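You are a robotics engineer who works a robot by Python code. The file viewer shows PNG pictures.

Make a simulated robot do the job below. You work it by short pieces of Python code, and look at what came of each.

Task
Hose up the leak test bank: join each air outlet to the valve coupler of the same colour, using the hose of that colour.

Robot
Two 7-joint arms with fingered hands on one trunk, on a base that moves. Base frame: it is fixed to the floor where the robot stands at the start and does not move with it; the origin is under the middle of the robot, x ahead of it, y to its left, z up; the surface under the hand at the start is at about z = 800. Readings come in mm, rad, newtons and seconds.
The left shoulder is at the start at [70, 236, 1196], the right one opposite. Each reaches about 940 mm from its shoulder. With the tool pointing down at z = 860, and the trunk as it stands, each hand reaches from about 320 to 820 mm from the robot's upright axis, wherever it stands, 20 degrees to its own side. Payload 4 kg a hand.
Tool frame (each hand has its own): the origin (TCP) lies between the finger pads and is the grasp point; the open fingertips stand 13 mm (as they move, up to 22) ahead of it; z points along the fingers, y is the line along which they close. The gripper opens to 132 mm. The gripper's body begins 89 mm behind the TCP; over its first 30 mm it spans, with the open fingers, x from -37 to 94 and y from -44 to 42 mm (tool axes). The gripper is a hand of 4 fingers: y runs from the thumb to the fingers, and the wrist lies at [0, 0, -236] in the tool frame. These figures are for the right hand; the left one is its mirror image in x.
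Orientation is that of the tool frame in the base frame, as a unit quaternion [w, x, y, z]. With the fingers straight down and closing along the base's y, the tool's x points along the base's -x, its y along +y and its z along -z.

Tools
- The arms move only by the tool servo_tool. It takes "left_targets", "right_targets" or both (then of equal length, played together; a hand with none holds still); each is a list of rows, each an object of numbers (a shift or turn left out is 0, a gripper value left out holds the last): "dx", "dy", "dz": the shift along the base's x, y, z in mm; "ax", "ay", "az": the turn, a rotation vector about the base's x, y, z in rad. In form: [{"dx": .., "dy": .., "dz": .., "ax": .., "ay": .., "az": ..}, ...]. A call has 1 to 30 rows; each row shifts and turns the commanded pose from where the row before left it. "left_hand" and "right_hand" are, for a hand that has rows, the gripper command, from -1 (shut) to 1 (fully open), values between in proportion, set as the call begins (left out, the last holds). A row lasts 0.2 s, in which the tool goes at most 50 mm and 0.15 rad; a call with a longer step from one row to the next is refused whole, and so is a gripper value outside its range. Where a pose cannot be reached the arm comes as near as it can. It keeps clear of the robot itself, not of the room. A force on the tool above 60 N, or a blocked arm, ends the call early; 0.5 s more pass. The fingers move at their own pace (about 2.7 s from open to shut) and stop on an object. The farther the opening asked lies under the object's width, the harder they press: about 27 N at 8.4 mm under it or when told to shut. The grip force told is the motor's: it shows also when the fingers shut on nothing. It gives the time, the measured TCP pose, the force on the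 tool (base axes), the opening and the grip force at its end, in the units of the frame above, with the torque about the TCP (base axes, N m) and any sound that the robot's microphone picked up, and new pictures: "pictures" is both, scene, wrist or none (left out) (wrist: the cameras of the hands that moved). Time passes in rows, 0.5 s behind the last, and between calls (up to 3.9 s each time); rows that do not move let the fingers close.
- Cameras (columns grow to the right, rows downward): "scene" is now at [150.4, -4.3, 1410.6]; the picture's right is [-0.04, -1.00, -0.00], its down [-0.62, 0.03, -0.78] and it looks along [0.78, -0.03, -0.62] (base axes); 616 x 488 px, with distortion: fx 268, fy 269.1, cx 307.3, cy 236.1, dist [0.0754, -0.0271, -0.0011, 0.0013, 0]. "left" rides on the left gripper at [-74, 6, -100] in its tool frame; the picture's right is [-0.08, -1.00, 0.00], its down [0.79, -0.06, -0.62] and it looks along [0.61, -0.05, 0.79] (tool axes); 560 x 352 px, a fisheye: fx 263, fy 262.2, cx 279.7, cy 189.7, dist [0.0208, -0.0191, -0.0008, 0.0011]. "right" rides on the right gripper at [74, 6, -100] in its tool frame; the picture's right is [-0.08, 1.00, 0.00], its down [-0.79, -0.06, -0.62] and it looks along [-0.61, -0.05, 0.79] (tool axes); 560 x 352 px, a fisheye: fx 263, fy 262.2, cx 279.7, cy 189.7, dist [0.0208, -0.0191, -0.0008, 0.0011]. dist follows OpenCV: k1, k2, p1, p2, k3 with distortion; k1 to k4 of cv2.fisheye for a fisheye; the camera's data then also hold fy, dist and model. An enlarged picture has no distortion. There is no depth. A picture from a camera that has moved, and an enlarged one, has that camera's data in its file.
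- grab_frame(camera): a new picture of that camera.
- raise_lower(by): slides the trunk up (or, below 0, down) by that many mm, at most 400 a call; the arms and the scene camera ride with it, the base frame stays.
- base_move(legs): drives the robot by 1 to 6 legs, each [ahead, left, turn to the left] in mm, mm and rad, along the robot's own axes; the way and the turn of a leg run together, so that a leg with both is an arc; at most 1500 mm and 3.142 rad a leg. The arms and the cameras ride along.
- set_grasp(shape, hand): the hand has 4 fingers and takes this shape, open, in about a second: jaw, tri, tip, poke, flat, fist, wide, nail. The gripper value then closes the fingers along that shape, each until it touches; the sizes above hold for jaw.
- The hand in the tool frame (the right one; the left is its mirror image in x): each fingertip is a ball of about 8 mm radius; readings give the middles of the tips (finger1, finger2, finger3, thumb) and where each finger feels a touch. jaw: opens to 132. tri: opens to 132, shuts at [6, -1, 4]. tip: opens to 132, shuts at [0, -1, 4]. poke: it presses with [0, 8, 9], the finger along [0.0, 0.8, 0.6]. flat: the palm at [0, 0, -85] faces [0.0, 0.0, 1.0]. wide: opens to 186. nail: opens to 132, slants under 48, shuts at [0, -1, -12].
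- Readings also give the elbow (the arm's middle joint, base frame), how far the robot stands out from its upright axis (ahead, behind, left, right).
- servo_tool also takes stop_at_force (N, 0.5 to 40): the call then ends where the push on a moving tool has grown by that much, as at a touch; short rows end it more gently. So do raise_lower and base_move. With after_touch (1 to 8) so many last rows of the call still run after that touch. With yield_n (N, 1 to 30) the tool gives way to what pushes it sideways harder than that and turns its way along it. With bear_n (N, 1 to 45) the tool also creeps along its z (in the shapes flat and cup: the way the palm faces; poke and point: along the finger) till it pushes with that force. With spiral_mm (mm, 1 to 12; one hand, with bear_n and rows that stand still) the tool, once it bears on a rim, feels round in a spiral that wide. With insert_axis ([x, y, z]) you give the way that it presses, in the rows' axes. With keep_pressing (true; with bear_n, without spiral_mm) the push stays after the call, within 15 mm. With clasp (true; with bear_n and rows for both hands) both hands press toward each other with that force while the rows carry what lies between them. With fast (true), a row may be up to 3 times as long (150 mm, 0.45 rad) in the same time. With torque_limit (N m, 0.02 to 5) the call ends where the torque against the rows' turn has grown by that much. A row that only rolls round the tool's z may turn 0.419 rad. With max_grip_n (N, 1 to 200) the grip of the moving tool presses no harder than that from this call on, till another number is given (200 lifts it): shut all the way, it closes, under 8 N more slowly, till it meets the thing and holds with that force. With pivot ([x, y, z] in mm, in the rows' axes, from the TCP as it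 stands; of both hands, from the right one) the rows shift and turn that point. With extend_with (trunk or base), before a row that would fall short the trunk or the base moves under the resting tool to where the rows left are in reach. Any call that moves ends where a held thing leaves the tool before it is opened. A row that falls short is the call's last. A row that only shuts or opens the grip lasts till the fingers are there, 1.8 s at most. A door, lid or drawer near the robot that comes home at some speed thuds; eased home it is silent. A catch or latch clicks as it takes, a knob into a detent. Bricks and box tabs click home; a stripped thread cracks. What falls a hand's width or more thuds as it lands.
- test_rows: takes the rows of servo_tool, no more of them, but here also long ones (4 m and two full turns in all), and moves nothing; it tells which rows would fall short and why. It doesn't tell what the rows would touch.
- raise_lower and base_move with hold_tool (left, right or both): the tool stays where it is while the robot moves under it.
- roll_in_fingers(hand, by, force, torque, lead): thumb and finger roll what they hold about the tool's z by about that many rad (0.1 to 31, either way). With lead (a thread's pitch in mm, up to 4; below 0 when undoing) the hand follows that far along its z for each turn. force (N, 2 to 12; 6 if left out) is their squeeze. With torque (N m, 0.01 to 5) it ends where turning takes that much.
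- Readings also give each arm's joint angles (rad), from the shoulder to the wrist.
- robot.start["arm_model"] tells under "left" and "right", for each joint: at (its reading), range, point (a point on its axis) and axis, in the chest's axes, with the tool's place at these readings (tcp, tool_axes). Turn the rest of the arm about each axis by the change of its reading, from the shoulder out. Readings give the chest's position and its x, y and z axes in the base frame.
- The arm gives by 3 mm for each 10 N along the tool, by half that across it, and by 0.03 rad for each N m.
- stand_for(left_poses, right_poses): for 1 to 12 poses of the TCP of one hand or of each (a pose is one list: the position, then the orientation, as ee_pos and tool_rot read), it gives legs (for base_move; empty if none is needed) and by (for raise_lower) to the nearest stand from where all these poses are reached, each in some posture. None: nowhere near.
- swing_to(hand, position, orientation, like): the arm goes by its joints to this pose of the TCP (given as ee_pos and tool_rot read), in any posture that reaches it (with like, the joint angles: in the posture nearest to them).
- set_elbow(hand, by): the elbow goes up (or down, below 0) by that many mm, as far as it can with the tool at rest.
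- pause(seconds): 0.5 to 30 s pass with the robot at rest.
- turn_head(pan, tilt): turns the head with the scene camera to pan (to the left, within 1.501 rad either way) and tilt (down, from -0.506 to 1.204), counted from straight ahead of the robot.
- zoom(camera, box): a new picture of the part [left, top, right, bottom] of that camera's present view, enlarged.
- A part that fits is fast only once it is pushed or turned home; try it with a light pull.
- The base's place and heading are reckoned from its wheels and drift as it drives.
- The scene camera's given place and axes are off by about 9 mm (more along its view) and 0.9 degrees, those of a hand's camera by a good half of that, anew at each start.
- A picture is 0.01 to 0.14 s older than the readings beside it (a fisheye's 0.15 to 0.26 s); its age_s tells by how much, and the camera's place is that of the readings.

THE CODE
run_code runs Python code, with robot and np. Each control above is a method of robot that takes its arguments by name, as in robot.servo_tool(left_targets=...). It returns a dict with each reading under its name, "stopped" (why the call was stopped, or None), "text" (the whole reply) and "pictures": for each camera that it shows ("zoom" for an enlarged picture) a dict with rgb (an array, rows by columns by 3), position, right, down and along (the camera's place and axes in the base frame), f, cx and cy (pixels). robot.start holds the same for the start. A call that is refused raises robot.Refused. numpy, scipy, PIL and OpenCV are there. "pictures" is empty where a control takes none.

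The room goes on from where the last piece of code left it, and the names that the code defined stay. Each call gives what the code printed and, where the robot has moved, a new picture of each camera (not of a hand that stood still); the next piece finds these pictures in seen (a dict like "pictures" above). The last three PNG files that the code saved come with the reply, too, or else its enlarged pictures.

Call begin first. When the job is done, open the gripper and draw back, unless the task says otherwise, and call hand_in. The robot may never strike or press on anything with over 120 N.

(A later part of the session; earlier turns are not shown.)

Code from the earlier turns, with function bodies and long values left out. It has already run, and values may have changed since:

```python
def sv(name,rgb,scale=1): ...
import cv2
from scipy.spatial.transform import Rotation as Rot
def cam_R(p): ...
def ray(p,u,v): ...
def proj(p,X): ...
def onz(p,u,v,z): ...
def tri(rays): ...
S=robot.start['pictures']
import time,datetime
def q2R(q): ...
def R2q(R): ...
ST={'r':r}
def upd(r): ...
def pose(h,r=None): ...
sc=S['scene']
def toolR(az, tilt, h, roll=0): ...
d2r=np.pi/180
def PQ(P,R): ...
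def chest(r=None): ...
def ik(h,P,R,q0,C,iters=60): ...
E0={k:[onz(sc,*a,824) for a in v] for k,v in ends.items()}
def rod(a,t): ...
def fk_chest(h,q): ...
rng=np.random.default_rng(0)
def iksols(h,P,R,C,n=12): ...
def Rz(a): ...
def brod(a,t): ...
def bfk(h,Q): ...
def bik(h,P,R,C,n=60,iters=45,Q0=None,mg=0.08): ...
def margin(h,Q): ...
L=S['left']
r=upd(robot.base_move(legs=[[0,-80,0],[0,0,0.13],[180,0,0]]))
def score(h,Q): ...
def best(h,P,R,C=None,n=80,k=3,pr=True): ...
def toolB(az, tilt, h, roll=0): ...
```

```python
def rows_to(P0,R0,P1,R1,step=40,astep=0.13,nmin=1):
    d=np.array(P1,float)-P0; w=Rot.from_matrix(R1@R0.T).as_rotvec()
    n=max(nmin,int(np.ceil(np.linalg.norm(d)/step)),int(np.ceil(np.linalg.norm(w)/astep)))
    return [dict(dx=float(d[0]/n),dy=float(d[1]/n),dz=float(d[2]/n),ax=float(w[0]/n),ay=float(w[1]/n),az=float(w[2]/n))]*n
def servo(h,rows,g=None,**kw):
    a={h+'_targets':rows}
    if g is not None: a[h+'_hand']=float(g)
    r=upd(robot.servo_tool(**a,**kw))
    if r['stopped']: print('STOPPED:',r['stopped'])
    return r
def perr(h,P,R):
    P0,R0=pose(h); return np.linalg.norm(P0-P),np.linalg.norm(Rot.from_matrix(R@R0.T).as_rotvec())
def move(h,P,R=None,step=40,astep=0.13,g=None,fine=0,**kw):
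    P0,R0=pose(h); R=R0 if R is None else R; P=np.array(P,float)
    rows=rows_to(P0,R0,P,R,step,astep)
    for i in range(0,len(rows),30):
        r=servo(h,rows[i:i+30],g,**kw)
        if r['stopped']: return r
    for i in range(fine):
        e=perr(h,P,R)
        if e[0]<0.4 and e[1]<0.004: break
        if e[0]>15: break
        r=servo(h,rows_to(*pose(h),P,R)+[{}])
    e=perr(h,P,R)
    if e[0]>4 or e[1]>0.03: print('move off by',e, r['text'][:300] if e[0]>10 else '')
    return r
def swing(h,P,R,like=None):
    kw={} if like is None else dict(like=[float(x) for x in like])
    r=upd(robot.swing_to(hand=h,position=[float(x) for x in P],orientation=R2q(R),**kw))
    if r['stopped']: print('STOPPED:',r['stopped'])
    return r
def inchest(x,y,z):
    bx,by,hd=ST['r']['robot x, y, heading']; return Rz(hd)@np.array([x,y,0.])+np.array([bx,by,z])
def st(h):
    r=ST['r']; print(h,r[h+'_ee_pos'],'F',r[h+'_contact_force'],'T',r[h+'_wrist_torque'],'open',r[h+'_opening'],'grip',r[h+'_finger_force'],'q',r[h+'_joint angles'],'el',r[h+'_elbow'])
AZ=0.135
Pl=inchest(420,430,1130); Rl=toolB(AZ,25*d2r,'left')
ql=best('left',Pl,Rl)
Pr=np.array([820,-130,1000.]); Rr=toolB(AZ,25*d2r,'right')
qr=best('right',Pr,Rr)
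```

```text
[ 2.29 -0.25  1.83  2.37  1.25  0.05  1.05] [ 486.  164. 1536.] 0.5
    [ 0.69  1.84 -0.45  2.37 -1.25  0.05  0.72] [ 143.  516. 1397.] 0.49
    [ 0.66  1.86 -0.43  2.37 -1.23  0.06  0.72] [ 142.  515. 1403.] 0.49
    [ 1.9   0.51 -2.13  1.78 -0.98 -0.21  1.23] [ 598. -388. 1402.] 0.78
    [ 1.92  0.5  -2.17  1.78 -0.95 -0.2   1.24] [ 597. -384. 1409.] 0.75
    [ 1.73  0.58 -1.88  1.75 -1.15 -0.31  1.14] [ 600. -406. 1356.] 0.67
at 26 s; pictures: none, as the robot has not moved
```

```python
Pl=inchest(520,430,1080)
ql=best('left',Pl,Rl)
r=swing('left',Pl,Rl,ql); st('left')
r=swing('right',[740,-130,1080],Rr,qr); st('right')
r=upd(robot.set_grasp(shape='tip',hand='left'))
r=move('right',[800,-130,960],Rr); st('right')
```

```text
[-0.36  1.89  0.31  2.08 -1.02 -0.05  0.68] [ 243.  518. 1416.] 0.78
    [-0.34  1.91  0.27  2.09 -0.99 -0.04  0.69] [ 244.  515. 1424.] 0.78
    [-0.27  2.06  0.08  2.1  -0.81  0.01  0.74] [ 251.  497. 1468.] 0.76
left [633.3, 436.0, 1080.3] F [0.3, -0.4, 0.4] T [0.01, 0.01, -0.01] open 17.3 grip 0.1 q [-0.328, 1.897, 0.284, 2.089, -1.012, -0.035, 0.681] el [239.7, 517.4, 1414.6]
right [740.1, -130.2, 1078.4] F [0.1, 0.6, -0.5] T [0.0, 0.02, 0.01] open 16.2 grip 0.1 q [2.096, 0.576, -2.039, 2.105, -1.171, -0.143, 1.477] el [568.6, -412.7, 1455.5]
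right [802.5, -130.0, 957.6] F [-0.3, -0.2, -0.2] T [0.0, 0.01, 0.01] open 16.2 grip 0.1 q [1.833, 0.515, -2.162, 1.829, -0.935, -0.314, 1.255] el [603.3, -391.2, 1379.2]
at 42 s; pictures: scene, right, left
```

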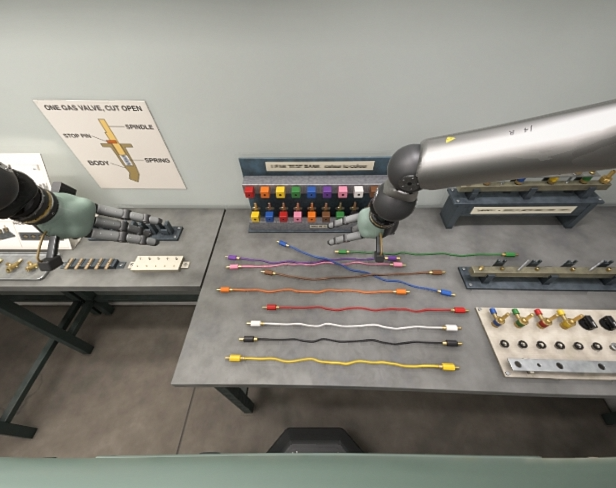

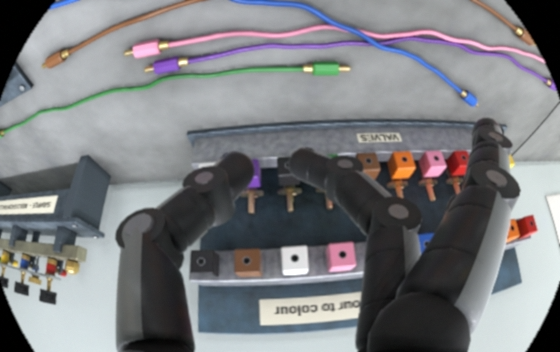

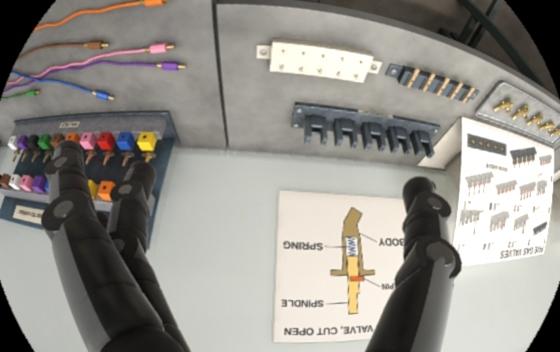

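```python
r=upd(robot.set_grasp(shape='jaw',hand='right'))
def zoom(cam,box):
    z=robot.zoom(camera=cam,box=[int(round(b)) for b in box]); return z['pictures']['zoom']
za=zoom('right',[200,140,320,230]); zb=zoom('right',[230,220,350,300]); zc=zoom('right',[110,25,210,95])
for z in (za,zb,zc): print({a:b for a,b in z.items() if a!='rgb'},z['rgb'].shape)
```

```text
{'position': array([ 691.4, -139.6, 1015.7]), 'right': array([-0.063,  0.997,  0.036]), 'down': array([ 0.452, -0.003,  0.892]), 'along': array([ 0.89 ,  0.072, -0.451]), 'f': 1187.5, 'cx': 374.7, 'cy': 302.5, 'age_s': 0.213} (560, 560, 3)
{'position': array([ 691.4, -139.6, 1015.7]), 'right': array([-0.063,  0.997,  0.036]), 'down': array([ 0.452, -0.003,  0.892]), 'along': array([ 0.89 ,  0.072, -0.451]), 'f': 1136.1, 'cx': 229.9, 'cy': -45.9, 'age_s': 0.213} (560, 560, 3)
{'position': array([ 691.4, -139.6, 1015.7]), 'right': array([-0.063,  0.997,  0.036]), 'down': array([ 0.452, -0.003,  0.892]), 'along': array([ 0.89 ,  0.072, -0.451]), 'f': 912.7, 'cx': 818.0, 'cy': 854.1, 'age_s': 0.213} (560, 560, 3)
at 43 s; pictures: scene, right, 036_zoom.png, 037_zoom.png, 038_zoom.png
```

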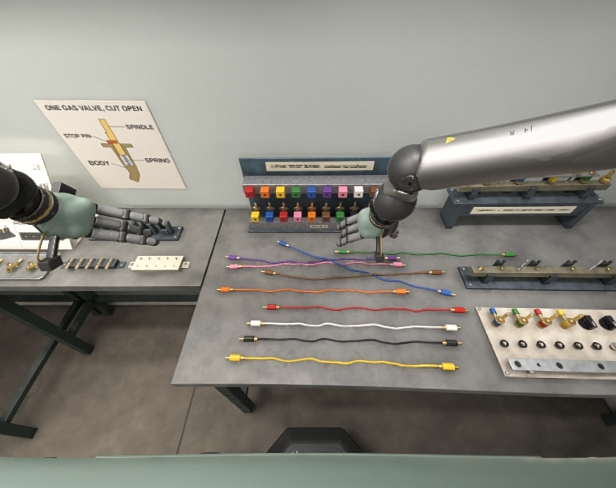

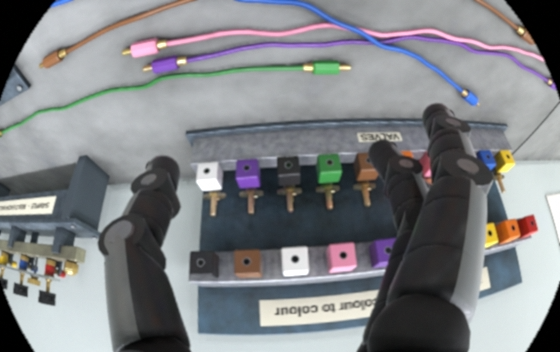

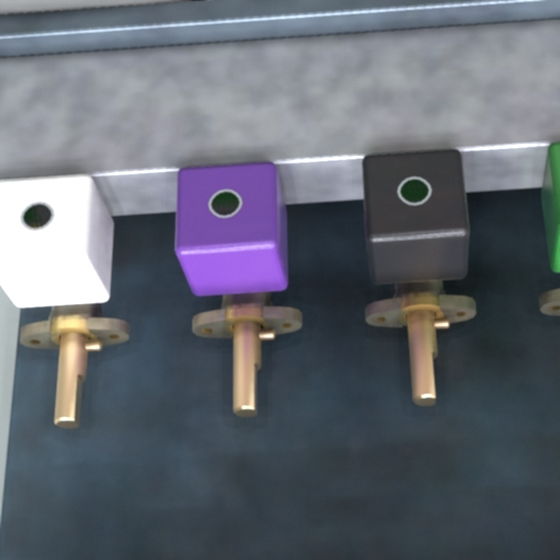

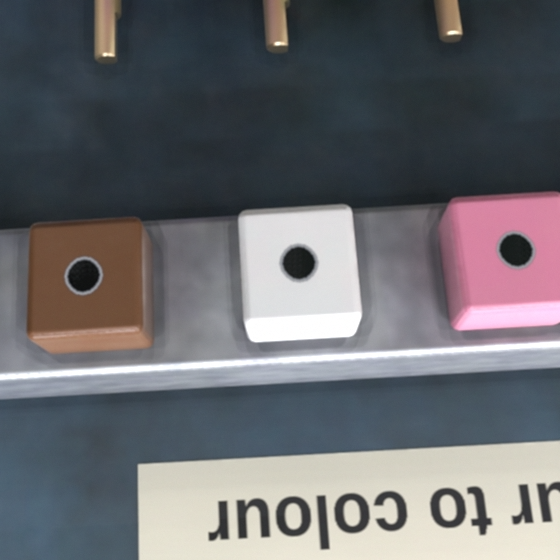

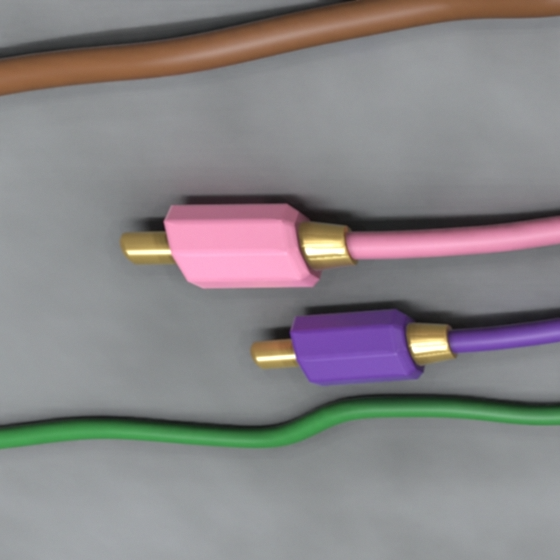

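```python
def grab(cam):
    g=robot.grab_frame(camera=cam); return g['pictures'][cam]
v1=seen['right']; 
print(robot.grab_frame(camera='right').keys())
r=move('right',[810,-40,980],Rr)
v2=grab('right'); sv('a.png',v2['rgb'],2)
```

```text
dict_keys(['stopped', 'text', 'taken', 'pictures'])
at 44 s; pictures: scene, right, a.png
```

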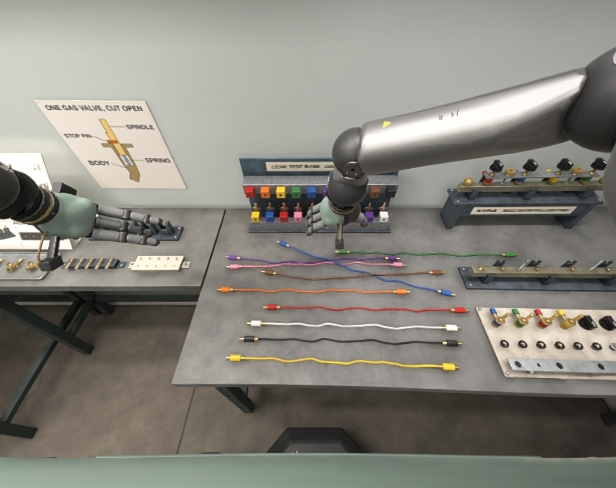

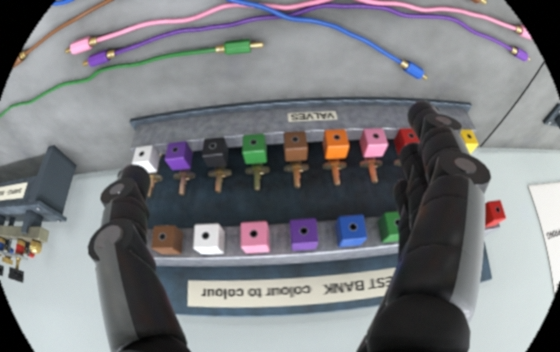

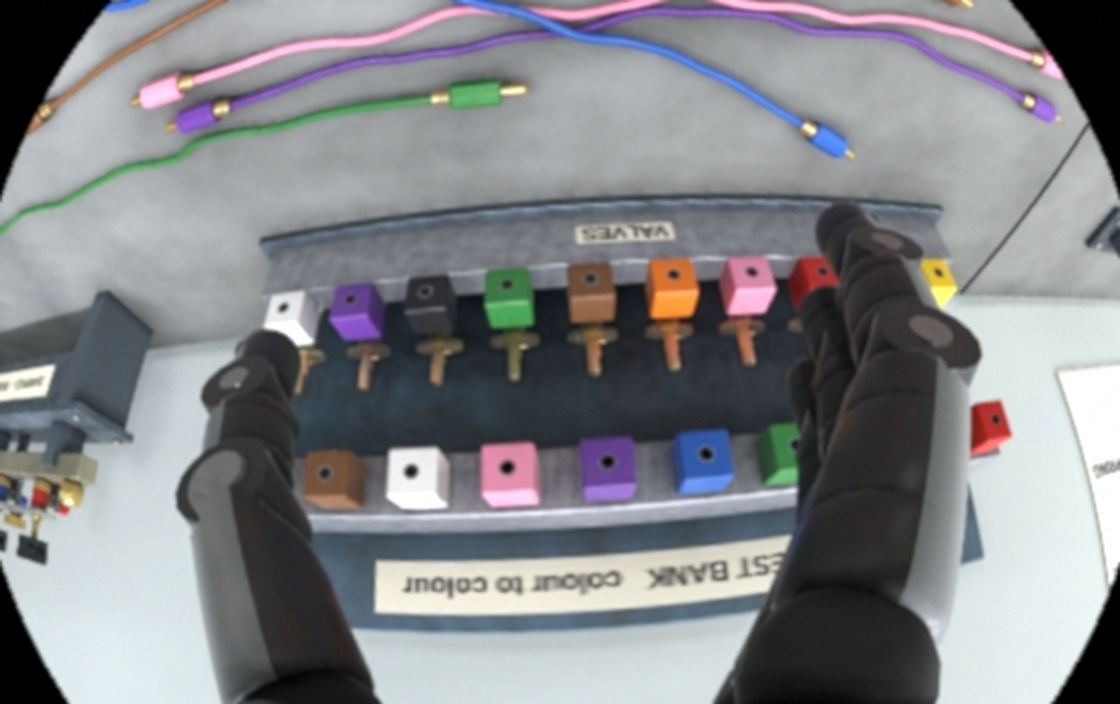

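```python
pr_={'L9':((208,170),(283,308)),'L8':((248,168),(350,299)),'L7':((288,166),(425,292)),'L6':((328,163),(506,285)),'U8':((247,261),(324,472)),'U7':((294,258),(411,471)),'U6':((341,255),(507,467))}
T0={}
for k,(a,b) in pr_.items():
    X,e=tri([ray(v1,*a),ray(v2,b[0]/2-.25,b[1]/2-.25)]); T0[k]=X; print(k,X,e)
for k,b in {'L3':(752,272),'L0':(939,274),'U4':(706,454),'U0':(996,420)}.items():
    o,d=ray(v2,b[0]/2-.25,b[1]/2-.25); n=np.array([np.cos(AZ),np.sin(AZ),0]); X0=T0['L7'] if k[0]=='L' else T0['U7']
    print(k,o+d*((X0-o)@n)/(d@n))
```

```text
L9 [ 954.272 -201.976  857.721] [1.3, 1.3]
L8 [ 948.584 -154.227  857.905] [0.5, 0.5]
L7 [ 948.965 -107.948  854.385] [0.0, 0.0]
L6 [948.958 -59.617 849.687] [0.1, 0.1]
U8 [ 952.952 -154.177  964.02 ] [0.8, 0.8]
U7 [ 953.686 -106.858  961.771] [1.0, 1.0]
U6 [951.578 -57.679 960.638] [0.4, 0.4]
L3 [922.852  84.305 855.315]
L0 [904.037 222.824 857.482]
U4 [933.762  39.826 962.316]
U0 [908.054 229.1   962.025]
at 44 s; pictures: none, as the robot has not moved
```

```python
from scipy import ndimage as ndi
from scipy.optimize import least_squares
LOW=['yellow','blue','red','pink','orange','brown','green','black','purple','white']
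UP=['red','orange','yellow','green','blue','purple','pink','white','brown','black']
# bank: centre x,y, yaw, pitch(spacing), zL, zU, setback of upper, side shift of upper
BK=np.array([933.,10.,0.13,48.,856.,962.,3.,0.])
def sock(k,B=None):
    B=BK if B is None else B
    n=np.array([np.cos(B[2]),np.sin(B[2]),0]); s=np.array([-np.sin(B[2]),np.cos(B[2]),0]); i=int(k[1]); u=k[0]=='U'
    return np.array([B[0],B[1],B[5] if u else B[4]])+s*((4.5-i)*B[3]+(B[7] if u else 0))+n*(B[6] if u else 0)
def bank_axes(B=None):
    B=BK if B is None else B
    return np.array([np.cos(B[2]),np.sin(B[2]),0]),np.array([-np.sin(B[2]),np.cos(B[2]),0]),np.array([0,0,1.])
CAL={'right':np.zeros(6),'left':np.zeros(6),'scene':np.zeros(6)}
def fix(p,cam,c=None):
    c=CAL[cam] if c is None else c
    R=cam_R(p); U,_,Vt=np.linalg.svd(R); R=U@Vt
    q=dict(p); R2=R@Rot.from_rotvec(c[3:6]).as_matrix(); q['position']=np.array(p['position'])+R@c[:3]
    q['right'],q['down'],q['along']=R2.T; return q
def rectify(p,X0,e1,e2,half=(15,15),res=0.1):
    a=np.arange(-half[0],half[0]+res/2,res); b=np.arange(-half[1],half[1]+res/2,res); A,Bb=np.meshgrid(a,b)
    X=X0+A[...,None]*e1+Bb[...,None]*e2
    if p.get('model'): uv=proj(p,X.reshape(-1,3)).reshape(A.shape+(2,))
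    else:
        c=(X-p['position'])@cam_R(p); uv=c[...,:2]/c[...,2:]*p['f']+np.array([p['cx'],p['cy']])
    uv=uv.astype(np.float32)
    return cv2.remap(np.asarray(p['rgb']),uv[...,0],uv[...,1],cv2.INTER_LINEAR)
def ring_t(res=0.1,ri=3.3,ro=4.0):
    n=int(ro/res)+1; y,x=np.mgrid[-n:n+1,-n:n+1]*res; r_=np.hypot(x,y)
    w=np.exp(-((r_-(ri+ro)/2)/0.3)**2); w/=w.sum(); d=((r_<ri-0.3)&(r_>ri-1.5)).astype(float); d/=d.sum()
    return w.astype(np.float32),d.astype(np.float32),r_
def find_hole(p,X0,half=12):
    n,s,u=bank_axes(); im=rectify(p,X0,-s,-u,(half,half)); g=np.log(im.astype(np.float32).mean(2)+25)
    g=cv2.GaussianBlur(g,(0,0),1.5)
    # radial gradient score on the dark disc's edge
    gx=cv2.Sobel(g,cv2.CV_32F,1,0)/8;gy=cv2.Sobel(g,cv2.CV_32F,0,1)/8
    N=45;y,x=np.mgrid[-N:N+1,-N:N+1]*0.1;r_=np.hypot(x,y)+1e-6
    w=np.exp(-((r_-RH)/0.25)**2); w/=w.sum()
    sc_=cv2.filter2D(gx,-1,(w*x/r_).astype(np.float32))+cv2.filter2D(gy,-1,(w*y/r_).astype(np.float32))
    sc_[:N]=sc_[-N:]=0; sc_[:,:N]=sc_[:,-N:]=0
    j,i=np.unravel_index(sc_.argmax(),sc_.shape); c=np.array([i,j],float)
    th=np.linspace(0,2*np.pi,48,endpoint=False); rr=np.arange(22,44,0.25)
    for it in range(2):
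        prof=ndi.map_coordinates(g,[c[1]+np.sin(th)[:,None]*rr,c[0]+np.cos(th)[:,None]*rr],order=1)
        dg=np.gradient(prof,axis=1); k=dg.argmax(1); re=rr[k]; stg=dg.max(1)
        A=np.c_[np.ones(48),np.cos(th),np.sin(th)]; m=np.ones(48,bool)
        for _ in range(3):
            co=np.linalg.lstsq(A[m],re[m],rcond=None)[0]; e=re-A@co; m=np.abs(e)<max(1.5,2*np.median(np.abs(e)))
        c=c+co[1:]
    X=X0-s*(c[0]*0.1-half)-u*(c[1]*0.1-half)
    vis=im.copy(); cv2.circle(vis,(int(round(c[0])),int(round(c[1]))),int(co[0]),(255,0,0),1)
    return dict(X=X,r=co[0]*0.1,rms=float(np.sqrt(np.mean(e**2)))*0.1,score=float(sc_.max()),vis=vis,weak=float(np.percentile(stg,10)))
RH=3.2
def observe(cam,keys,half=12,raw=None):
    raw=raw or grab(cam); pf=fix(raw,cam); out=[]; H,W=raw['rgb'].shape[:2]
    for k in keys:
        X0=sock(k); uv=proj(pf,X0)[0]; dist=np.linalg.norm(X0-pf['position']); hw=max(263*(half+3)/dist*1.15,15)
        if not(hw+40<uv[0]<W-hw-40 and hw<uv[1]<H-hw) or (X0-pf['position'])@pf['along']<0: continue
        z=zoom(cam,[uv[0]-hw,uv[1]-hw,uv[0]+hw,uv[1]+hw]); zf=fix(z,cam)
        f=find_hole(zf,X0,half); d=cam_R(zf).T@(f['X']-zf['position'])
        f.update(k=k,cam=cam,d=d/np.linalg.norm(d),pos=np.array(z['position']),R=cam_R(z),X0=X0); out.append(f)
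    return out
def good(f): return f['rms']<0.16 and 2.7<f['r']<3.8 and f['weak']>0.004
def sheet(ims,name,cols=5,size=None):
    if not ims: return
    if size: ims=[cv2.resize(i,size,interpolation=cv2.INTER_AREA) for i in ims]
    ims=list(ims)+[np.zeros_like(ims[0])]*((-len(ims))%cols)
    sv(name,np.vstack([np.hstack(ims[i:i+cols]) for i in range(0,len(ims),cols)]))
ALL=[a+str(i) for a in 'UL' for i in range(10)]
t0=time.time(); ob=observe('right',ALL,15); print(time.time()-t0)
for f in ob: print(f['k'],(f['X']-f['X0']).round(1),'r %.2f rms %.2f sc %.3f weak %.4f'%(f['r'],f['rms'],f['score'],f['weak']),good(f))
sheet([f['vis'] for f in ob],'a.png',6,(180,180))
```

```text
16.016100645065308
U0 [-0.5  3.6  0.1] r 3.36 rms 0.05 sc 0.181 weak 0.0649 True
U1 [ 0.1 -1.1 -8. ] r 3.49 rms 0.61 sc 0.013 weak 0.0003 False
U2 [ 0.5 -4.  -9.4] r 3.21 rms 0.65 sc 0.003 weak 0.0001 False
U3 [-0.7  5.5  0.9] r 3.37 rms 0.45 sc 0.106 weak 0.0010 False
U4 [-0.7  5.4  1.2] r 3.44 rms 0.04 sc 0.148 weak 0.0647 True
U5 [-0.6  4.9  1.5] r 3.45 rms 0.05 sc 0.153 weak 0.0691 True
U6 [-0.5  3.9  1.8] r 3.48 rms 0.05 sc 0.124 weak 0.0622 True
U7 [-0.3  2.6  2.2] r 3.53 rms 0.05 sc 0.101 weak 0.0547 True
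U8 [-0.1  0.9  2.5] r 3.57 rms 0.06 sc 0.085 weak 0.0494 True
U9 [ 1.2 -9.1 -8.6] r 2.85 rms 0.64 sc 0.015 weak 0.0010 False
L0 [-0.   0.2  0.1] r 3.35 rms 0.05 sc 0.118 weak 0.0393 True
L1 [ 1.3 -9.8 -4.2] r 3.51 rms 0.61 sc 0.011 weak 0.0001 False
L2 [-0.3  2.7 -0.2] r 3.38 rms 0.05 sc 0.113 weak 0.0420 True
L3 [-0.4  3.3 -0.4] r 3.41 rms 0.05 sc 0.106 weak 0.0412 True
L4 [-0.5  3.6 -0.5] r 3.43 rms 0.05 sc 0.102 weak 0.0421 True
L5 [-0.5  3.4 -0.6] r 3.46 rms 0.05 sc 0.096 weak 0.0415 True
L6 [-0.4  2.9 -0.9] r 3.47 rms 0.05 sc 0.096 weak 0.0442 True
L7 [-0.3  1.9 -1. ] r 3.50 rms 0.06 sc 0.082 weak 0.0405 True
L8 [-0.1  0.6 -1.2] r 3.53 rms 0.06 sc 0.077 weak 0.0385 True
L9 [ 0.2 -1.3 -1.4] r 3.55 rms 0.06 sc 0.074 weak 0.0373 True
at 44 s; pictures: a.png
```

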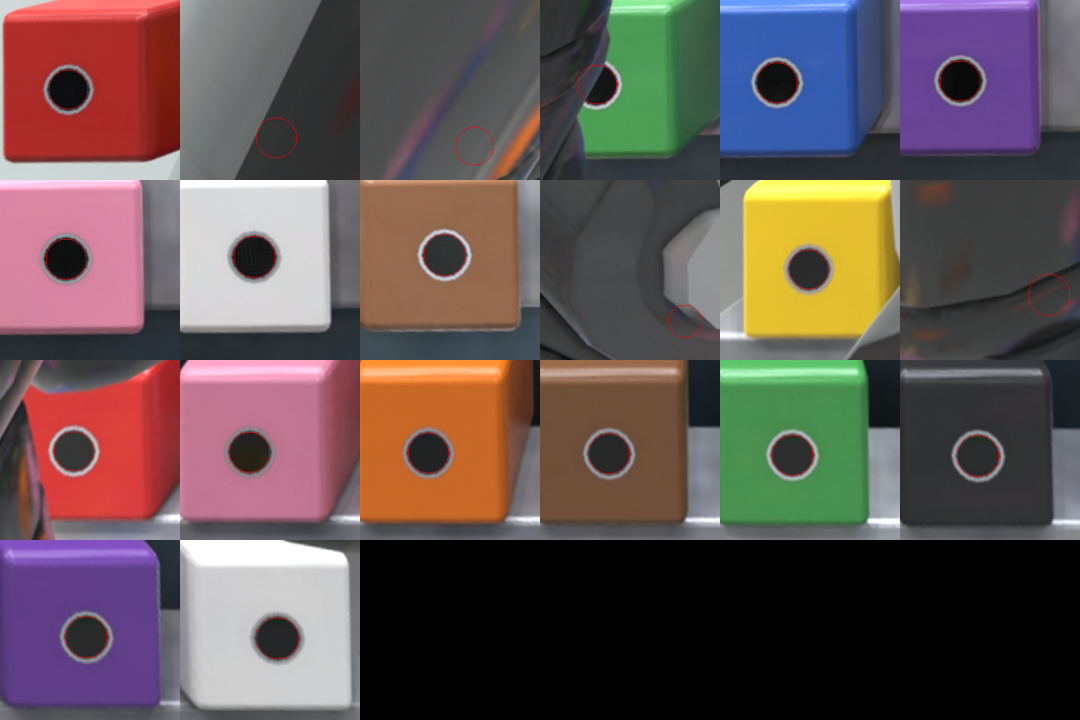

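```python
OBS=[]
def add(ob,view):
    for f in ob:
        if good(f): g={k:v for k,v in f.items() if k!='vis'}; g['view']=view; OBS.append(g)
add(ob,0)
def fit(cams=('right',),obs=None,pr=True,freecam=True):
    global BK
    obs=OBS if obs is None else obs; obs=[f for f in obs if f['cam'] in cams]
    def res(x):
        B=x[:8]; out=[]
        for f in obs:
            c=x[8+6*cams.index(f['cam']):][:6]
            o=f['pos']+f['R']@c[:3]; d=f['R']@Rot.from_rotvec(c[3:]).as_matrix()@f['d']
            v=sock(f['k'],B)-o; out.append(v-d*(v@d))
        pri=[x[8+6*i:][:6]/np.array([15,15,15,.03,.03,.03]) for i in range(len(cams))]
        return np.r_[np.ravel(out),np.ravel(pri)*0.5]
    x0=np.r_[BK,np.ravel([CAL[c] for c in cams])]
    s=least_squares(res,x0,loss='soft_l1',f_scale=1.0,x_scale='jac')
    BK=s.x[:8]
    for i,c in enumerate(cams): CAL[c]=s.x[8+6*i:][:6]
    e=res(s.x)[:3*len(obs)].reshape(-1,3)
    if pr:
        print('BK',BK); print({c:CAL[c].round(4) for c in cams}); print('rms',np.sqrt((e**2).sum(1).mean()),len(obs))
        for v in sorted(set(f['view'] for f in obs)):
            m=np.array([f['view']==v for f in obs]); print(v,m.sum(),e[m].mean(0).round(2),e[m].std(0).round(2))
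    return e
views=[([850,-150,920],AZ,25,0),([850,-100,1020],AZ+0.45,25,0),([850,-100,940],AZ-0.4,35,0),([820,-120,930],AZ,50,0),([830,-60,950],AZ,25,0.45),([830,-180,950],AZ,25,-0.4),([860,-120,1000],AZ,10,0)]
for i,(P,az,t,ro) in enumerate(views):
    r=move('right',P,toolB(az,t*d2r,'right',ro)); r=upd(robot.pause(seconds=0.6))
    ob=observe('right',[k for k in ALL if k[1] in '135789'],15); add(ob,i+1); print(i,len(ob),sum(map(good,ob)))
    if i>=2: fit(pr=False)
e=fit()
```

```text
0 9 6
move off by (np.float64(6.046486583132377), np.float64(0.00465276637257725)) 
1 12 10
move off by (np.float64(4.9527769988159145), np.float64(0.005346830141985037)) 
2 8 7
3 11 10
4 12 7
5 8 6
6 11 8
BK [936.79   19.56    0.104  48.468 861.345 970.255  -0.59   -0.057]
{'right': array([ 4.669,  1.982,  0.16 , -0.016,  0.002,  0.015])}
rms 0.6790798394653541 69
0 15 [-0.03 -0.12  0.12] [0.08 0.17 0.08]
1 6 [ 0.04  0.33 -0.07] [0.06 0.09 0.09]
2 10 [-0.22  0.8   0.1 ] [0.31 0.2  0.08]
3 7 [0.33 0.68 0.3 ] [0.15 0.21 0.42]
4 10 [ 0.12 -0.65 -0.5 ] [0.29 0.06 0.16]
5 7 [ 0.15 -0.32 -0.03] [0.16 0.14 0.13]
6 6 [ 0.09 -0.1   0.27] [0.06 0.06 0.06]
7 8 [-0.38 -0.29 -0.09] [0.26 0.51 0.31]
at 59 s; pictures: scene, right, 154_zoom.png, 155_zoom.png, 156_zoom.png
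```

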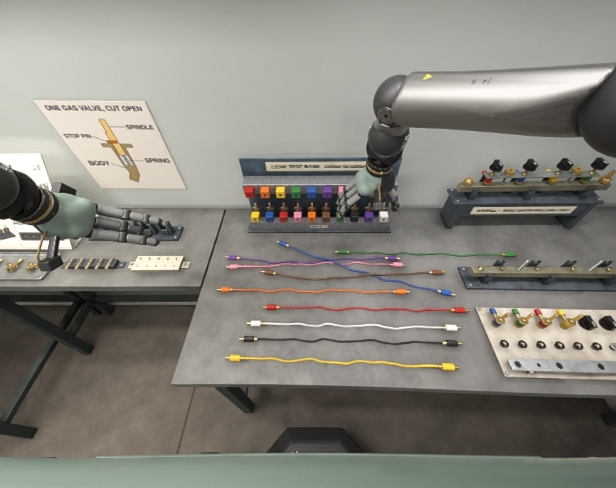

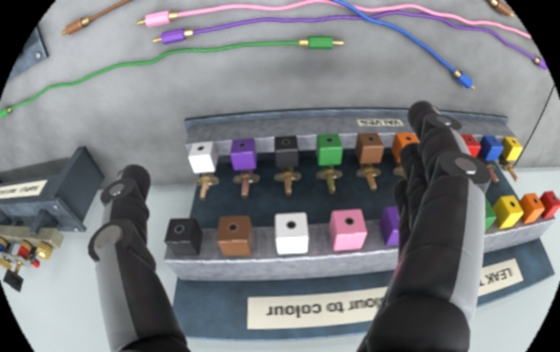

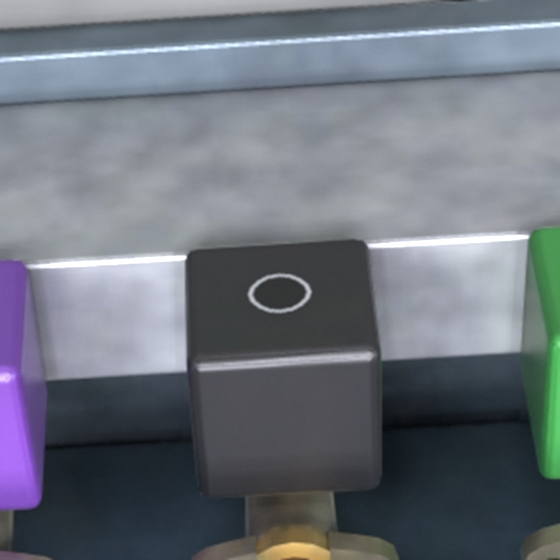

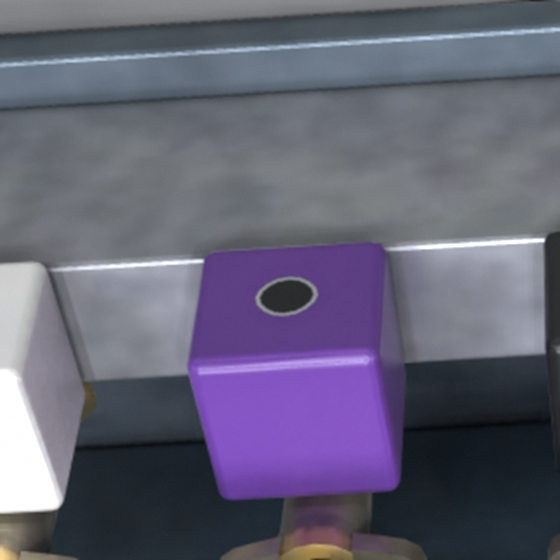

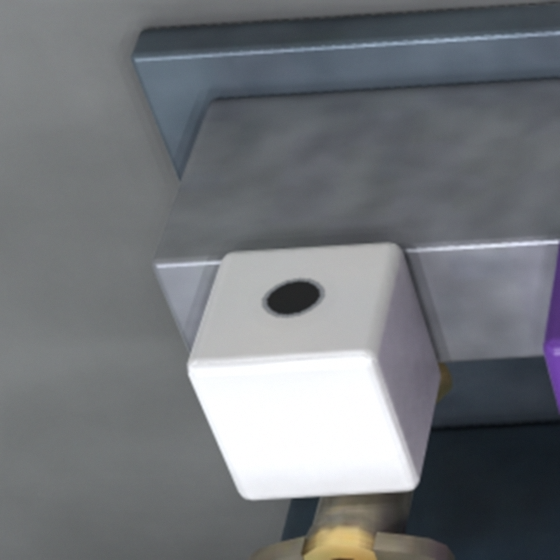

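```python
AZ=BK[2]
r=move('right',[720,-380,1060],toolB(AZ,25*d2r,'right'))
r=upd(robot.set_grasp(shape='jaw',hand='left'))
views=[([790,150,1000],AZ,25,0),([820,180,920],AZ,25,0),([830,130,1020],AZ-0.45,25,0),([820,130,940],AZ+0.4,35,0),([800,150,930],AZ,50,0),([810,100,950],AZ,25,0.45),([800,210,950],AZ,25,-0.4),([830,150,1000],AZ,10,0)]
for i,(P,az,t,ro) in enumerate(views):
    r=move('left',P,toolB(az,t*d2r,'left',ro)); r=upd(robot.pause(seconds=0.6))
    ob=observe('left',[k for k in ALL if k[1] in '012468'],15); add(ob,i+11); print(i,len(ob),sum(map(good,ob)))
    fit(('right','left'),pr=False)
e=fit(('right','left'))
r=move('left',[640,430,1060],toolB(AZ,25*d2r,'left')); st('left'); st('right')
sheet([f['vis'] for f in ob],'a.png',6,(100,100))
```

```text
move off by (np.float64(4.534313619501791), np.float64(0.009110596899626795)) 
move off by (np.float64(57.42290483770388), np.float64(0.007566583199497761)) time_s: 65.1
left_ee_pos: [764.7, 198.7, 1016.9]
left_tool_rot: [-0.01, 0.975, 0.054, 0.215]
left_contact_force: [-0.7, 0.1, -0.4]
left_wrist_torque: [0.0, 0.01, 0.02]
left_opening: 131.4
left_finger_force: 0.0
left_shape: jaw
left_fingertips: [[-23.2, 74.5, 5.8], [-0.2, 73.7, 5.0], [23.2, 73.6, 5.7
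0 10 8
move off by (np.float64(111.10909053718329), np.float64(0.007566583199497761)) time_s: 66.7
left_ee_pos: [764.5, 199.3, 1014.3]
left_tool_rot: [-0.01, 0.975, 0.054, 0.215]
left_contact_force: [-0.3, -0.5, 0.3]
left_wrist_torque: [0.0, -0.01, 0.05]
left_opening: 131.4
left_finger_force: 0.0
left_shape: jaw
left_fingertips: [[-23.2, 74.5, 5.8], [-0.2, 73.7, 5.0], [23.2, 73.6, 5.
1 10 8
move off by (np.float64(91.13023647505807), np.float64(0.43071536557301904)) time_s: 67.9
left_ee_pos: [768.4, 197.0, 1015.4]
left_tool_rot: [-0.01, 0.975, 0.041, 0.219]
left_contact_force: [-0.9, 0.8, 0.7]
left_wrist_torque: [0.0, 0.0, -0.03]
left_opening: 131.4
left_finger_force: 0.1
left_shape: jaw
left_fingertips: [[-23.2, 74.5, 5.8], [-0.2, 73.7, 5.0], [23.2, 73.6, 5.7]
2 11 9
move off by (np.float64(113.9885081927121), np.float64(0.45211303266642233)) time_s: 68.8
left_ee_pos: [767.6, 198.1, 1014.9]
left_tool_rot: [-0.006, 0.975, 0.042, 0.219]
left_contact_force: [-0.3, 0.8, -0.5]
left_wrist_torque: [0.01, -0.03, 0.01]
left_opening: 131.4
left_finger_force: 0.0
left_shape: jaw
left_fingertips: [[-23.2, 74.5, 5.8], [-0.2, 73.7, 5.0], [23.2, 73.6, 
3 11 9
move off by (np.float64(98.4862426940941), np.float64(0.41700236898889403)) time_s: 69.9
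left_ee_pos: [768.1, 195.7, 1011.2]
left_tool_rot: [-0.007, 0.973, 0.041, 0.226]
left_contact_force: [0.8, 1.7, 0.7]
left_wrist_torque: [0.01, 0.0, -0.01]
left_opening: 131.4
left_finger_force: 0.1
left_shape: jaw
left_fingertips: [[-23.2, 74.5, 5.8], [-0.2, 73.7, 5.0], [23.2, 73.6, 5.7
4 11 9
move off by (np.float64(112.5956038218189), np.float64(0.4045615963182692)) time_s: 71.0
left_ee_pos: [772.1, 189.4, 1007.0]
left_tool_rot: [0.013, 0.973, 0.046, 0.227]
left_contact_force: [0.0, -0.2, 0.3]
left_wrist_torque: [0.0, -0.02, 0.0]
left_opening: 131.4
left_finger_force: 0.0
left_shape: jaw
left_fingertips: [[-23.2, 74.5, 5.8], [-0.2, 73.7, 5.0], [23.2, 73.6, 5.7]
5 11 9
move off by (np.float64(67.91840693066939), np.float64(0.44917780764419396)) time_s: 72.0
left_ee_pos: [771.3, 189.1, 1007.9]
left_tool_rot: [0.014, 0.973, 0.046, 0.227]
left_contact_force: [0.9, -1.0, 0.4]
left_wrist_torque: [0.01, 0.0, 0.03]
left_opening: 131.4
left_finger_force: 0.1
left_shape: jaw
left_fingertips: [[-23.2, 74.5, 5.8], [-0.2, 73.7, 5.0], [23.2, 73.6, 5.7]
6 11 9
move off by (np.float64(70.98239218285057), np.float64(0.2861507161983002)) time_s: 72.9
left_ee_pos: [771.3, 189.1, 1008.0]
left_tool_rot: [0.014, 0.973, 0.046, 0.227]
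left_contact_force: [0.2, -0.4, -0.2]
left_wrist_torque: [-0.06, 0.0, 0.01]
left_opening: 131.4
left_finger_force: 0.0
left_shape: jaw
left_fingertips: [[-23.2, 74.5, 5.8], [-0.2, 73.7, 5.0], [23.2, 73.6, 5.
7 11 9
BK [936.981  19.86    0.102  48.523 861.546 970.49   -0.683  -0.104]
{'right': array([ 4.939,  1.836, -0.086, -0.017,  0.001,  0.015]), 'left': array([ 6.343, -5.75 , -1.374, -0.018, -0.009,  0.009])}
rms 0.9804351977462088 139
0 15 [-0.02 -0.06  0.14] [0.07 0.18 0.07]
1 6 [ 0.02  0.29 -0.09] [0.05 0.08 0.09]
2 10 [-0.18  0.79  0.16] [0.31 0.23 0.09]
3 7 [0.28 0.59 0.3 ] [0.15 0.24 0.43]
4 10 [ 0.13 -0.69 -0.49] [0.32 0.1  0.22]
5 7 [ 0.14 -0.18  0.01] [0.14 0.14 0.15]
6 6 [ 0.07 -0.24  0.24] [0.07 0.11 0.08]
7 8 [-0.44 -0.32 -0.13] [0.3  0.57 0.35]
11 8 [-0.2  -0.44 -0.21] [0.14 0.15 0.05]
12 8 [-0.08 -0.52 -0.25] [0.1  0.32 0.17]
13 9 [ 0.85 -0.87  1.58] [0.24 0.22 0.29]
14 9 [-0.33 -0.41 -0.24] [0.26 0.1  0.06]
15 9 [-0.28 -0.3  -0.52] [0.1  0.15 0.19]
16 9 [0.33 0.36 0.76] [0.08 0.3  0.15]
17 9 [ 0.06  1.36 -0.33] [0.25 0.29 0.32]
18 9 [ 0.03  1.37 -0.37] [0.24 0.28 0.32]
left [640.6, 431.8, 1058.9] F [0.5, 0.0, 0.1] T [-0.02, -0.03, -0.01] open 131.4 grip 0.0 q [-0.6, 1.803, 0.562, 2.059, -1.072, -0.105, 0.604] el [244.8, 527.3, 1378.1]
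right [715.8, -382.7, 1060.4] F [0.0, -0.3, 0.3] T [-0.01, -0.03, -0.01] open 130.3 grip 0.1 q [2.162, 1.414, -2.093, 2.208, -1.26, -0.197, 0.78] el [396.3, -609.9, 1347.4]
at 76 s; pictures: scene, right, left, a.png
```

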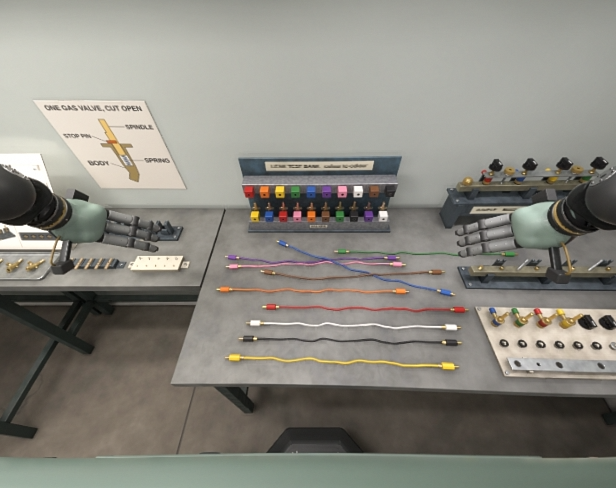

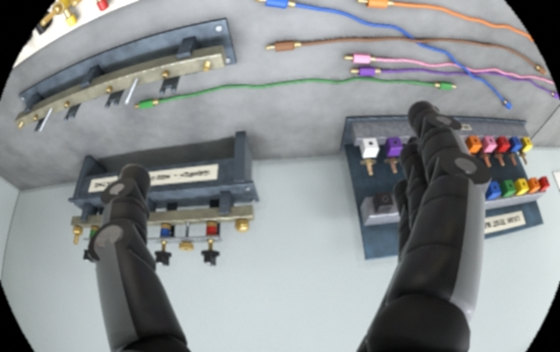

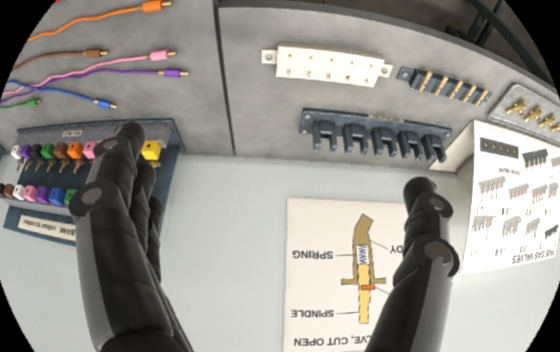

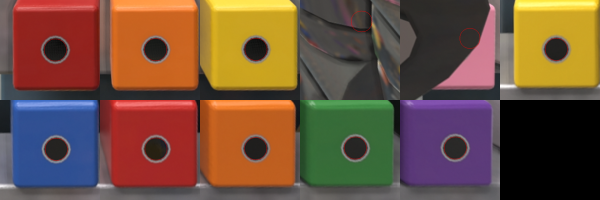

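```python
class Off(Exception): pass
def move(h,P,R=None,step=40,astep=0.13,g=None,fine=0,tol=12,**kw):
    P0,R0=pose(h); R=R0 if R is None else R; P=np.array(P,float)
    rows=rows_to(P0,R0,P,R,step,astep)
    for i in range(0,len(rows),30):
        r=servo(h,rows[i:i+30],g,**kw)
        if r['stopped']:
            if 'stop_at_force' in kw: return r
            raise Off(r['stopped'])
    e=perr(h,P,R)
    if e[0]>tol or e[1]>0.08:
        st(h); print([l for l in r['text'].split('\n') if ':' not in l[:32]]); raise Off('off by %.1f mm %.3f rad'%e)
    for i in range(fine):
        e=perr(h,P,R)
        if e[0]<0.5 and e[1]<0.006: break
        r=servo(h,rows_to(*pose(h),P,R)+[{}])
    return r
QNOM=np.array([1.85,0.55,-2.1,1.8,-0.95,-0.25,1.2])
def near(h,P,R,q0=QNOM,C=None,pr=True):
    Q,el=bik(h,P,R,C or chest(),Q0=np.array(q0)+rng.normal(0,0.35,(60,7)))
    if not len(Q):
        if pr: print('none')
        return None
    s=score(h,Q)-0.1*np.linalg.norm(Q-q0,axis=1); i=s.argmax()
    if pr: print(Q[i].round(2),el[i].round(0),'margin %.2f'%margin(h,Q[i]))
    return Q[i]
P=[700,330,1050]; Rl=toolB(AZ,25*d2r,'left')
q=near('left',P,Rl); r=swing('left',P,Rl,q); st('left')
OBS=[f for f in OBS if f['view']<=11]
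for i,(P,az,t,ro) in enumerate(views):
    r=move('left',P,toolB(az,t*d2r,'left',ro)); r=upd(robot.pause(seconds=0.6))
    ob=observe('left',[k for k in ALL if k[1] in '012468'],15); add(ob,i+12); print(i,len(ob),sum(map(good,ob)))
    fit(('right','left'),pr=False)
e=fit(('right','left'))
r=move('left',[660,400,1060],toolB(AZ,25*d2r,'left')); st('left')
sheet([f['vis'] for f in ob],'a.png',6,(100,100))
```

```text
[ 2.07  1.04 -2.14  2.02 -1.08 -0.18  0.9 ] [ 357.  492. 1395.] margin 0.39
left [700.1, 331.0, 1050.3] F [-0.9, -0.7, 0.9] T [0.01, -0.01, 0.0] open 131.4 grip 0.0 q [2.023, 1.066, -2.079, 2.026, -1.108, -0.195, 0.887] el [352.8, 496.1, 1386.9]
0 11 9
1 9 7
2 12 9
3 8 7
4 10 8
5 12 9
6 8 6
7 11 9
BK [935.332  17.434   0.109  48.173 862.163 970.598  -0.007   0.032]
{'right': array([ 3.537,  3.58 ,  0.29 , -0.01 ,  0.002,  0.013]), 'left': array([ 1.063, -3.538, -1.157, -0.006, -0.003,  0.006])}
rms 0.8923358235754524 141
0 15 [-0.02 -0.46  0.06] [0.18 0.31 0.22]
1 6 [0.06 0.45 0.01] [0.08 0.12 0.06]
2 10 [-0.63  0.94 -0.31] [0.39 0.09 0.14]
3 7 [0.47 0.6  0.5 ] [0.24 0.27 0.35]
4 10 [ 0.17 -0.55 -0.13] [0.21 0.17 0.13]
5 7 [ 0.27 -0.53  0.28] [0.2  0.2  0.08]
6 6 [ 0.07 -0.01  0.15] [0.04 0.07 0.02]
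7 8 [-0.6  -0.26 -0.32] [0.33 0.41 0.21]
11 8 [-0.17 -0.72  0.03] [0.24 0.05 0.09]
12 9 [0.21 0.17 0.27] [0.09 0.03 0.05]
13 7 [ 0.02 -0.86  0.56] [0.36 0.16 0.23]
14 9 [-0.09  0.16 -0.11] [0.03 0.05 0.06]
15 7 [-0.07  0.3  -0.23] [0.11 0.36 0.34]
16 8 [-0.08 -0.62 -0.46] [0.25 0.14 0.17]
17 9 [0.04 0.05 0.03] [0.03 0.09 0.04]
18 6 [-0.48  1.29 -1.2 ] [0.28 0.13 0.23]
19 9 [0.7  1.16 0.53] [0.38 0.14 0.38]
left [656.8, 404.4, 1059.4] F [0.2, 0.5, -0.4] T [0.03, -0.03, 0.03] open 131.4 grip 0.0 q [2.094, 1.323, -2.072, 2.054, -1.182, -0.162, 0.665] el [275.5, 523.7, 1357.2]
at 101 s; pictures: scene, left, a.png
```

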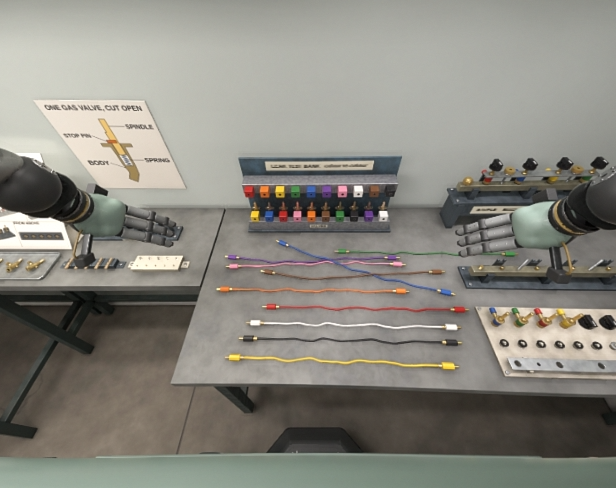

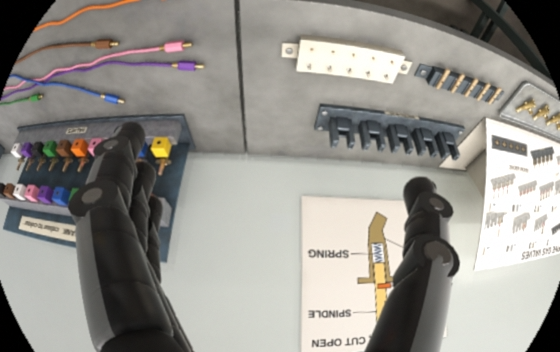

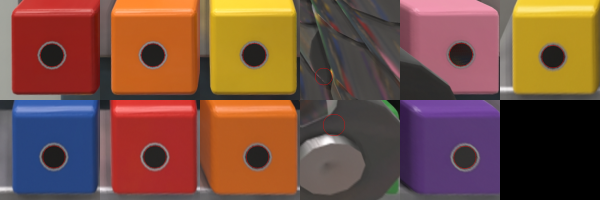

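```python
raw=grab('scene')
def observe_scene(keys,half=25):
    raw=grab('scene'); pf=fix(raw,'scene'); out=[]
    for k in keys:
        X0=sock(k); uv=proj(pf,X0)[0]; hw=30
        z=zoom('scene',[uv[0]-hw,uv[1]-hw,uv[0]+hw,uv[1]+hw]); zf=fix(z,'scene')
        f=find_hole(zf,X0,half); d=cam_R(zf).T@(f['X']-zf['position'])
        f.update(k=k,cam='scene',d=d/np.linalg.norm(d),pos=np.array(z['position']),R=cam_R(z),X0=X0); out.append(f)
    return out
ob=observe_scene(['U0','U2','U4','U6','U8','L0','L1','L3','L6','L9'],28)
for f in ob: print(f['k'],(f['X']-f['X0']).round(1),'r %.2f rms %.2f sc %.3f weak %.4f'%(f['r'],f['rms'],f['score'],f['weak']),good(f))
sheet([f['vis'] for f in ob],'a.png',5,(150,150))
sv('b.png',raw['rgb'][220:400,190:540],3)
```

```text
U0 [  1.8 -16.8  14.5] r 3.24 rms 0.07 sc 0.123 weak 0.0328 True
U2 [  1.6 -14.3  16.5] r 3.25 rms 0.07 sc 0.122 weak 0.0303 True
U4 [  1.3 -11.7  18.6] r 3.22 rms 0.08 sc 0.128 weak 0.0333 True
U6 [ 1.  -9.  20.8] r 3.22 rms 0.08 sc 0.130 weak 0.0345 True
U8 [ 0.7 -6.3 22.9] r 3.22 rms 0.06 sc 0.133 weak 0.0336 True
L0 [  2.1 -19.5  18.7] r 3.24 rms 0.10 sc 0.111 weak 0.0279 True
L1 [  2.  -18.1  19.7] r 3.16 rms 0.10 sc 0.112 weak 0.0281 True
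L3 [  1.7 -15.3  21.9] r 3.22 rms 0.09 sc 0.112 weak 0.0292 True
L6 [  2.2 -20.   17.7] r 3.49 rms 0.49 sc 0.019 weak 0.0004 False
L9 [-1.2 10.9 22.6] r 3.56 rms 0.53 sc 0.016 weak 0.0002 False
at 101 s; pictures: a.png, b.png
```

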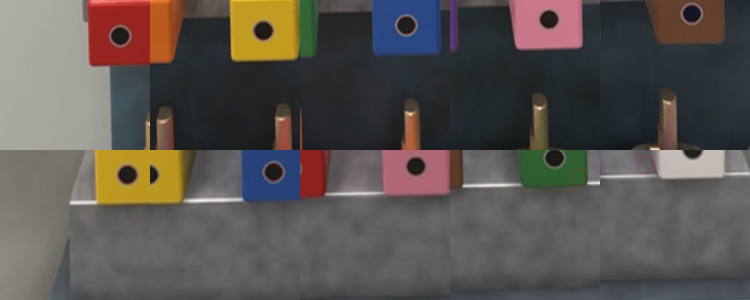

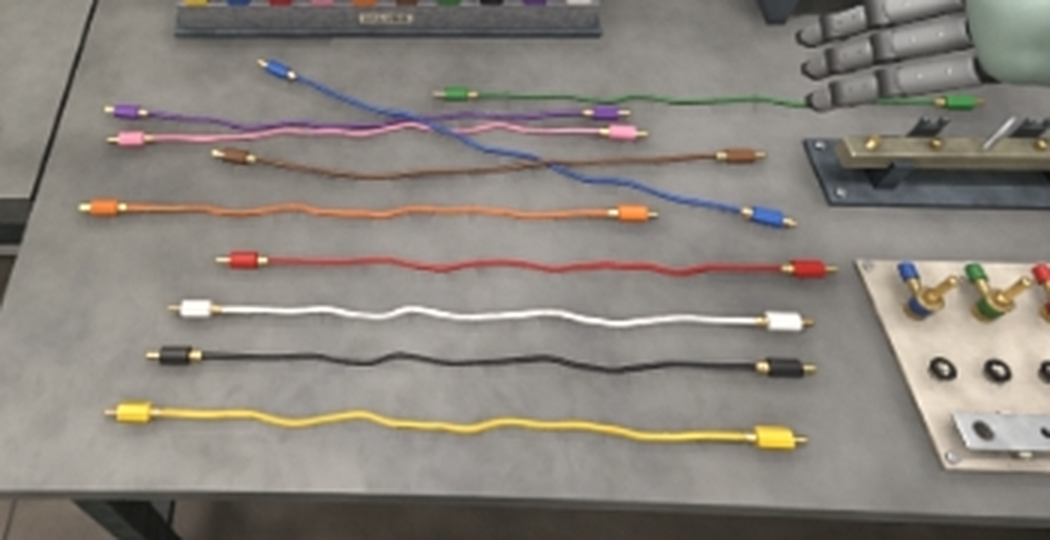

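```python
add(ob,30); fit(('right','left','scene'),pr=False)
ob=observe_scene(['L5','L6','L8','L9','U9'],12); add(ob,30); e=fit(('right','left','scene'),pr=False); print(CAL,BK,e[-12:].round(1))
AZ=BK[2]
sf=fix(raw,'scene')
pl={'white':((195,308),(783,321)),'black':((174,355),(783,367)),'yellow':((133,412),(774,438)),'red':((243,260),(808,269)),'orange':((104,207),(633,213)),'brown':((235,156),(742,155)),'pink':((132,139),(622,132)),'purple':((127,111),(607,113)),'blue':((278,69),(767,217)),'green':((457,94),(961,102))}
E0={k:[onz(sf,190+(a[0]+.5)/3-.5,220+(a[1]+.5)/3-.5,808) for a in v] for k,v in pl.items()}
for k,v in E0.items(): print(k,v[0].round(0),v[1].round(0),np.linalg.norm(v[0]-v[1]).round(0))
Rp=toolB(AZ+np.pi/2,25*d2r,'right')
for k in ('white','yellow','black','red','green','blue'): print(k,end=' '); near('right',E0[k][0],Rp,QNOM+np.array([-.5,-.3,.4,-.3,0,0,-1.5]))
print(robot.test_rows(right_targets=rows_to(*pose('right'),E0['white'][0]+[0,0,60],Rp,100,0.3))['text'])
```

```text
{'right': array([ 3.551,  3.594,  0.298, -0.01 ,  0.002,  0.013]), 'left': array([ 1.05 , -3.527, -1.151, -0.006, -0.003,  0.006]), 'scene': array([-1.6  ,  5.526, -9.978, -0.012, -0.015,  0.015])} [935.332  17.432   0.109  48.17  862.171 970.605  -0.006   0.034] [[-0.  -0.   0.1]
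 [-0.  -0.   0.1]
 [-0.1 -0.   0.1]
 [-0.1 -0.   0. ]
 [-0.1  0.   0. ]
 [-0.   0.   0.1]
 [-0.1 -0.1  0. ]
 [-0.1  0.   0.1]
 [-0.   0.1  0.1]
 [-0.1 -0.1  0.1]
 [-0.1 -0.   0.1]
 [-0.1  0.1  0. ]]
white [581. 156. 808.] [ 635. -361.  808.] 519.0
black [538. 163. 808.] [ 595. -352.  808.] 518.0
yellow [490. 184. 808.] [ 537. -333.  808.] 519.0
red [632. 123. 808.] [ 688. -393.  808.] 519.0
orange [671. 273. 808.] [ 726. -244.  808.] 520.0
brown [744. 156. 808.] [ 806. -358.  808.] 518.0
pink [753. 270. 808.] [ 821. -242.  808.] 517.0
purple [788. 287. 808.] [ 844. -229.  808.] 519.0
blue [864. 134. 808.] [ 737. -368.  808.] 517.0
green [851. -70. 808.] [ 900. -587.  808.] 520.0
white [ 1.17  0.1  -1.77  1.47 -0.84 -0.25 -0.33] [ 591. -247. 1173.] margin 0.50
yellow [ 0.97  0.04 -1.63  1.58 -0.98 -0.54 -0.3 ] [ 555. -229. 1114.] margin 0.44
black [ 1.07  0.1  -1.69  1.55 -0.91 -0.4  -0.32] [ 577. -247. 1144.] margin 0.50
red [ 1.2   0.18 -1.76  1.41 -0.84 -0.16 -0.43] [ 597. -272. 1183.] margin 0.58
green [ 1.35  0.22 -2.06  0.72 -0.73  0.58 -0.81] [ 611. -290. 1225.] margin 0.50
blue none
every row is in reach
right fingertips at the last pose, as now bent (base frame): [[514.0, 130.0, 853.0], [512.0, 151.0, 863.0], [509.0, 172.0, 873.0], [660.0, 166.0, 865.0]]
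at 101 s; pictures: scene, 395_zoom.png, 396_zoom.png, 397_zoom.png
```

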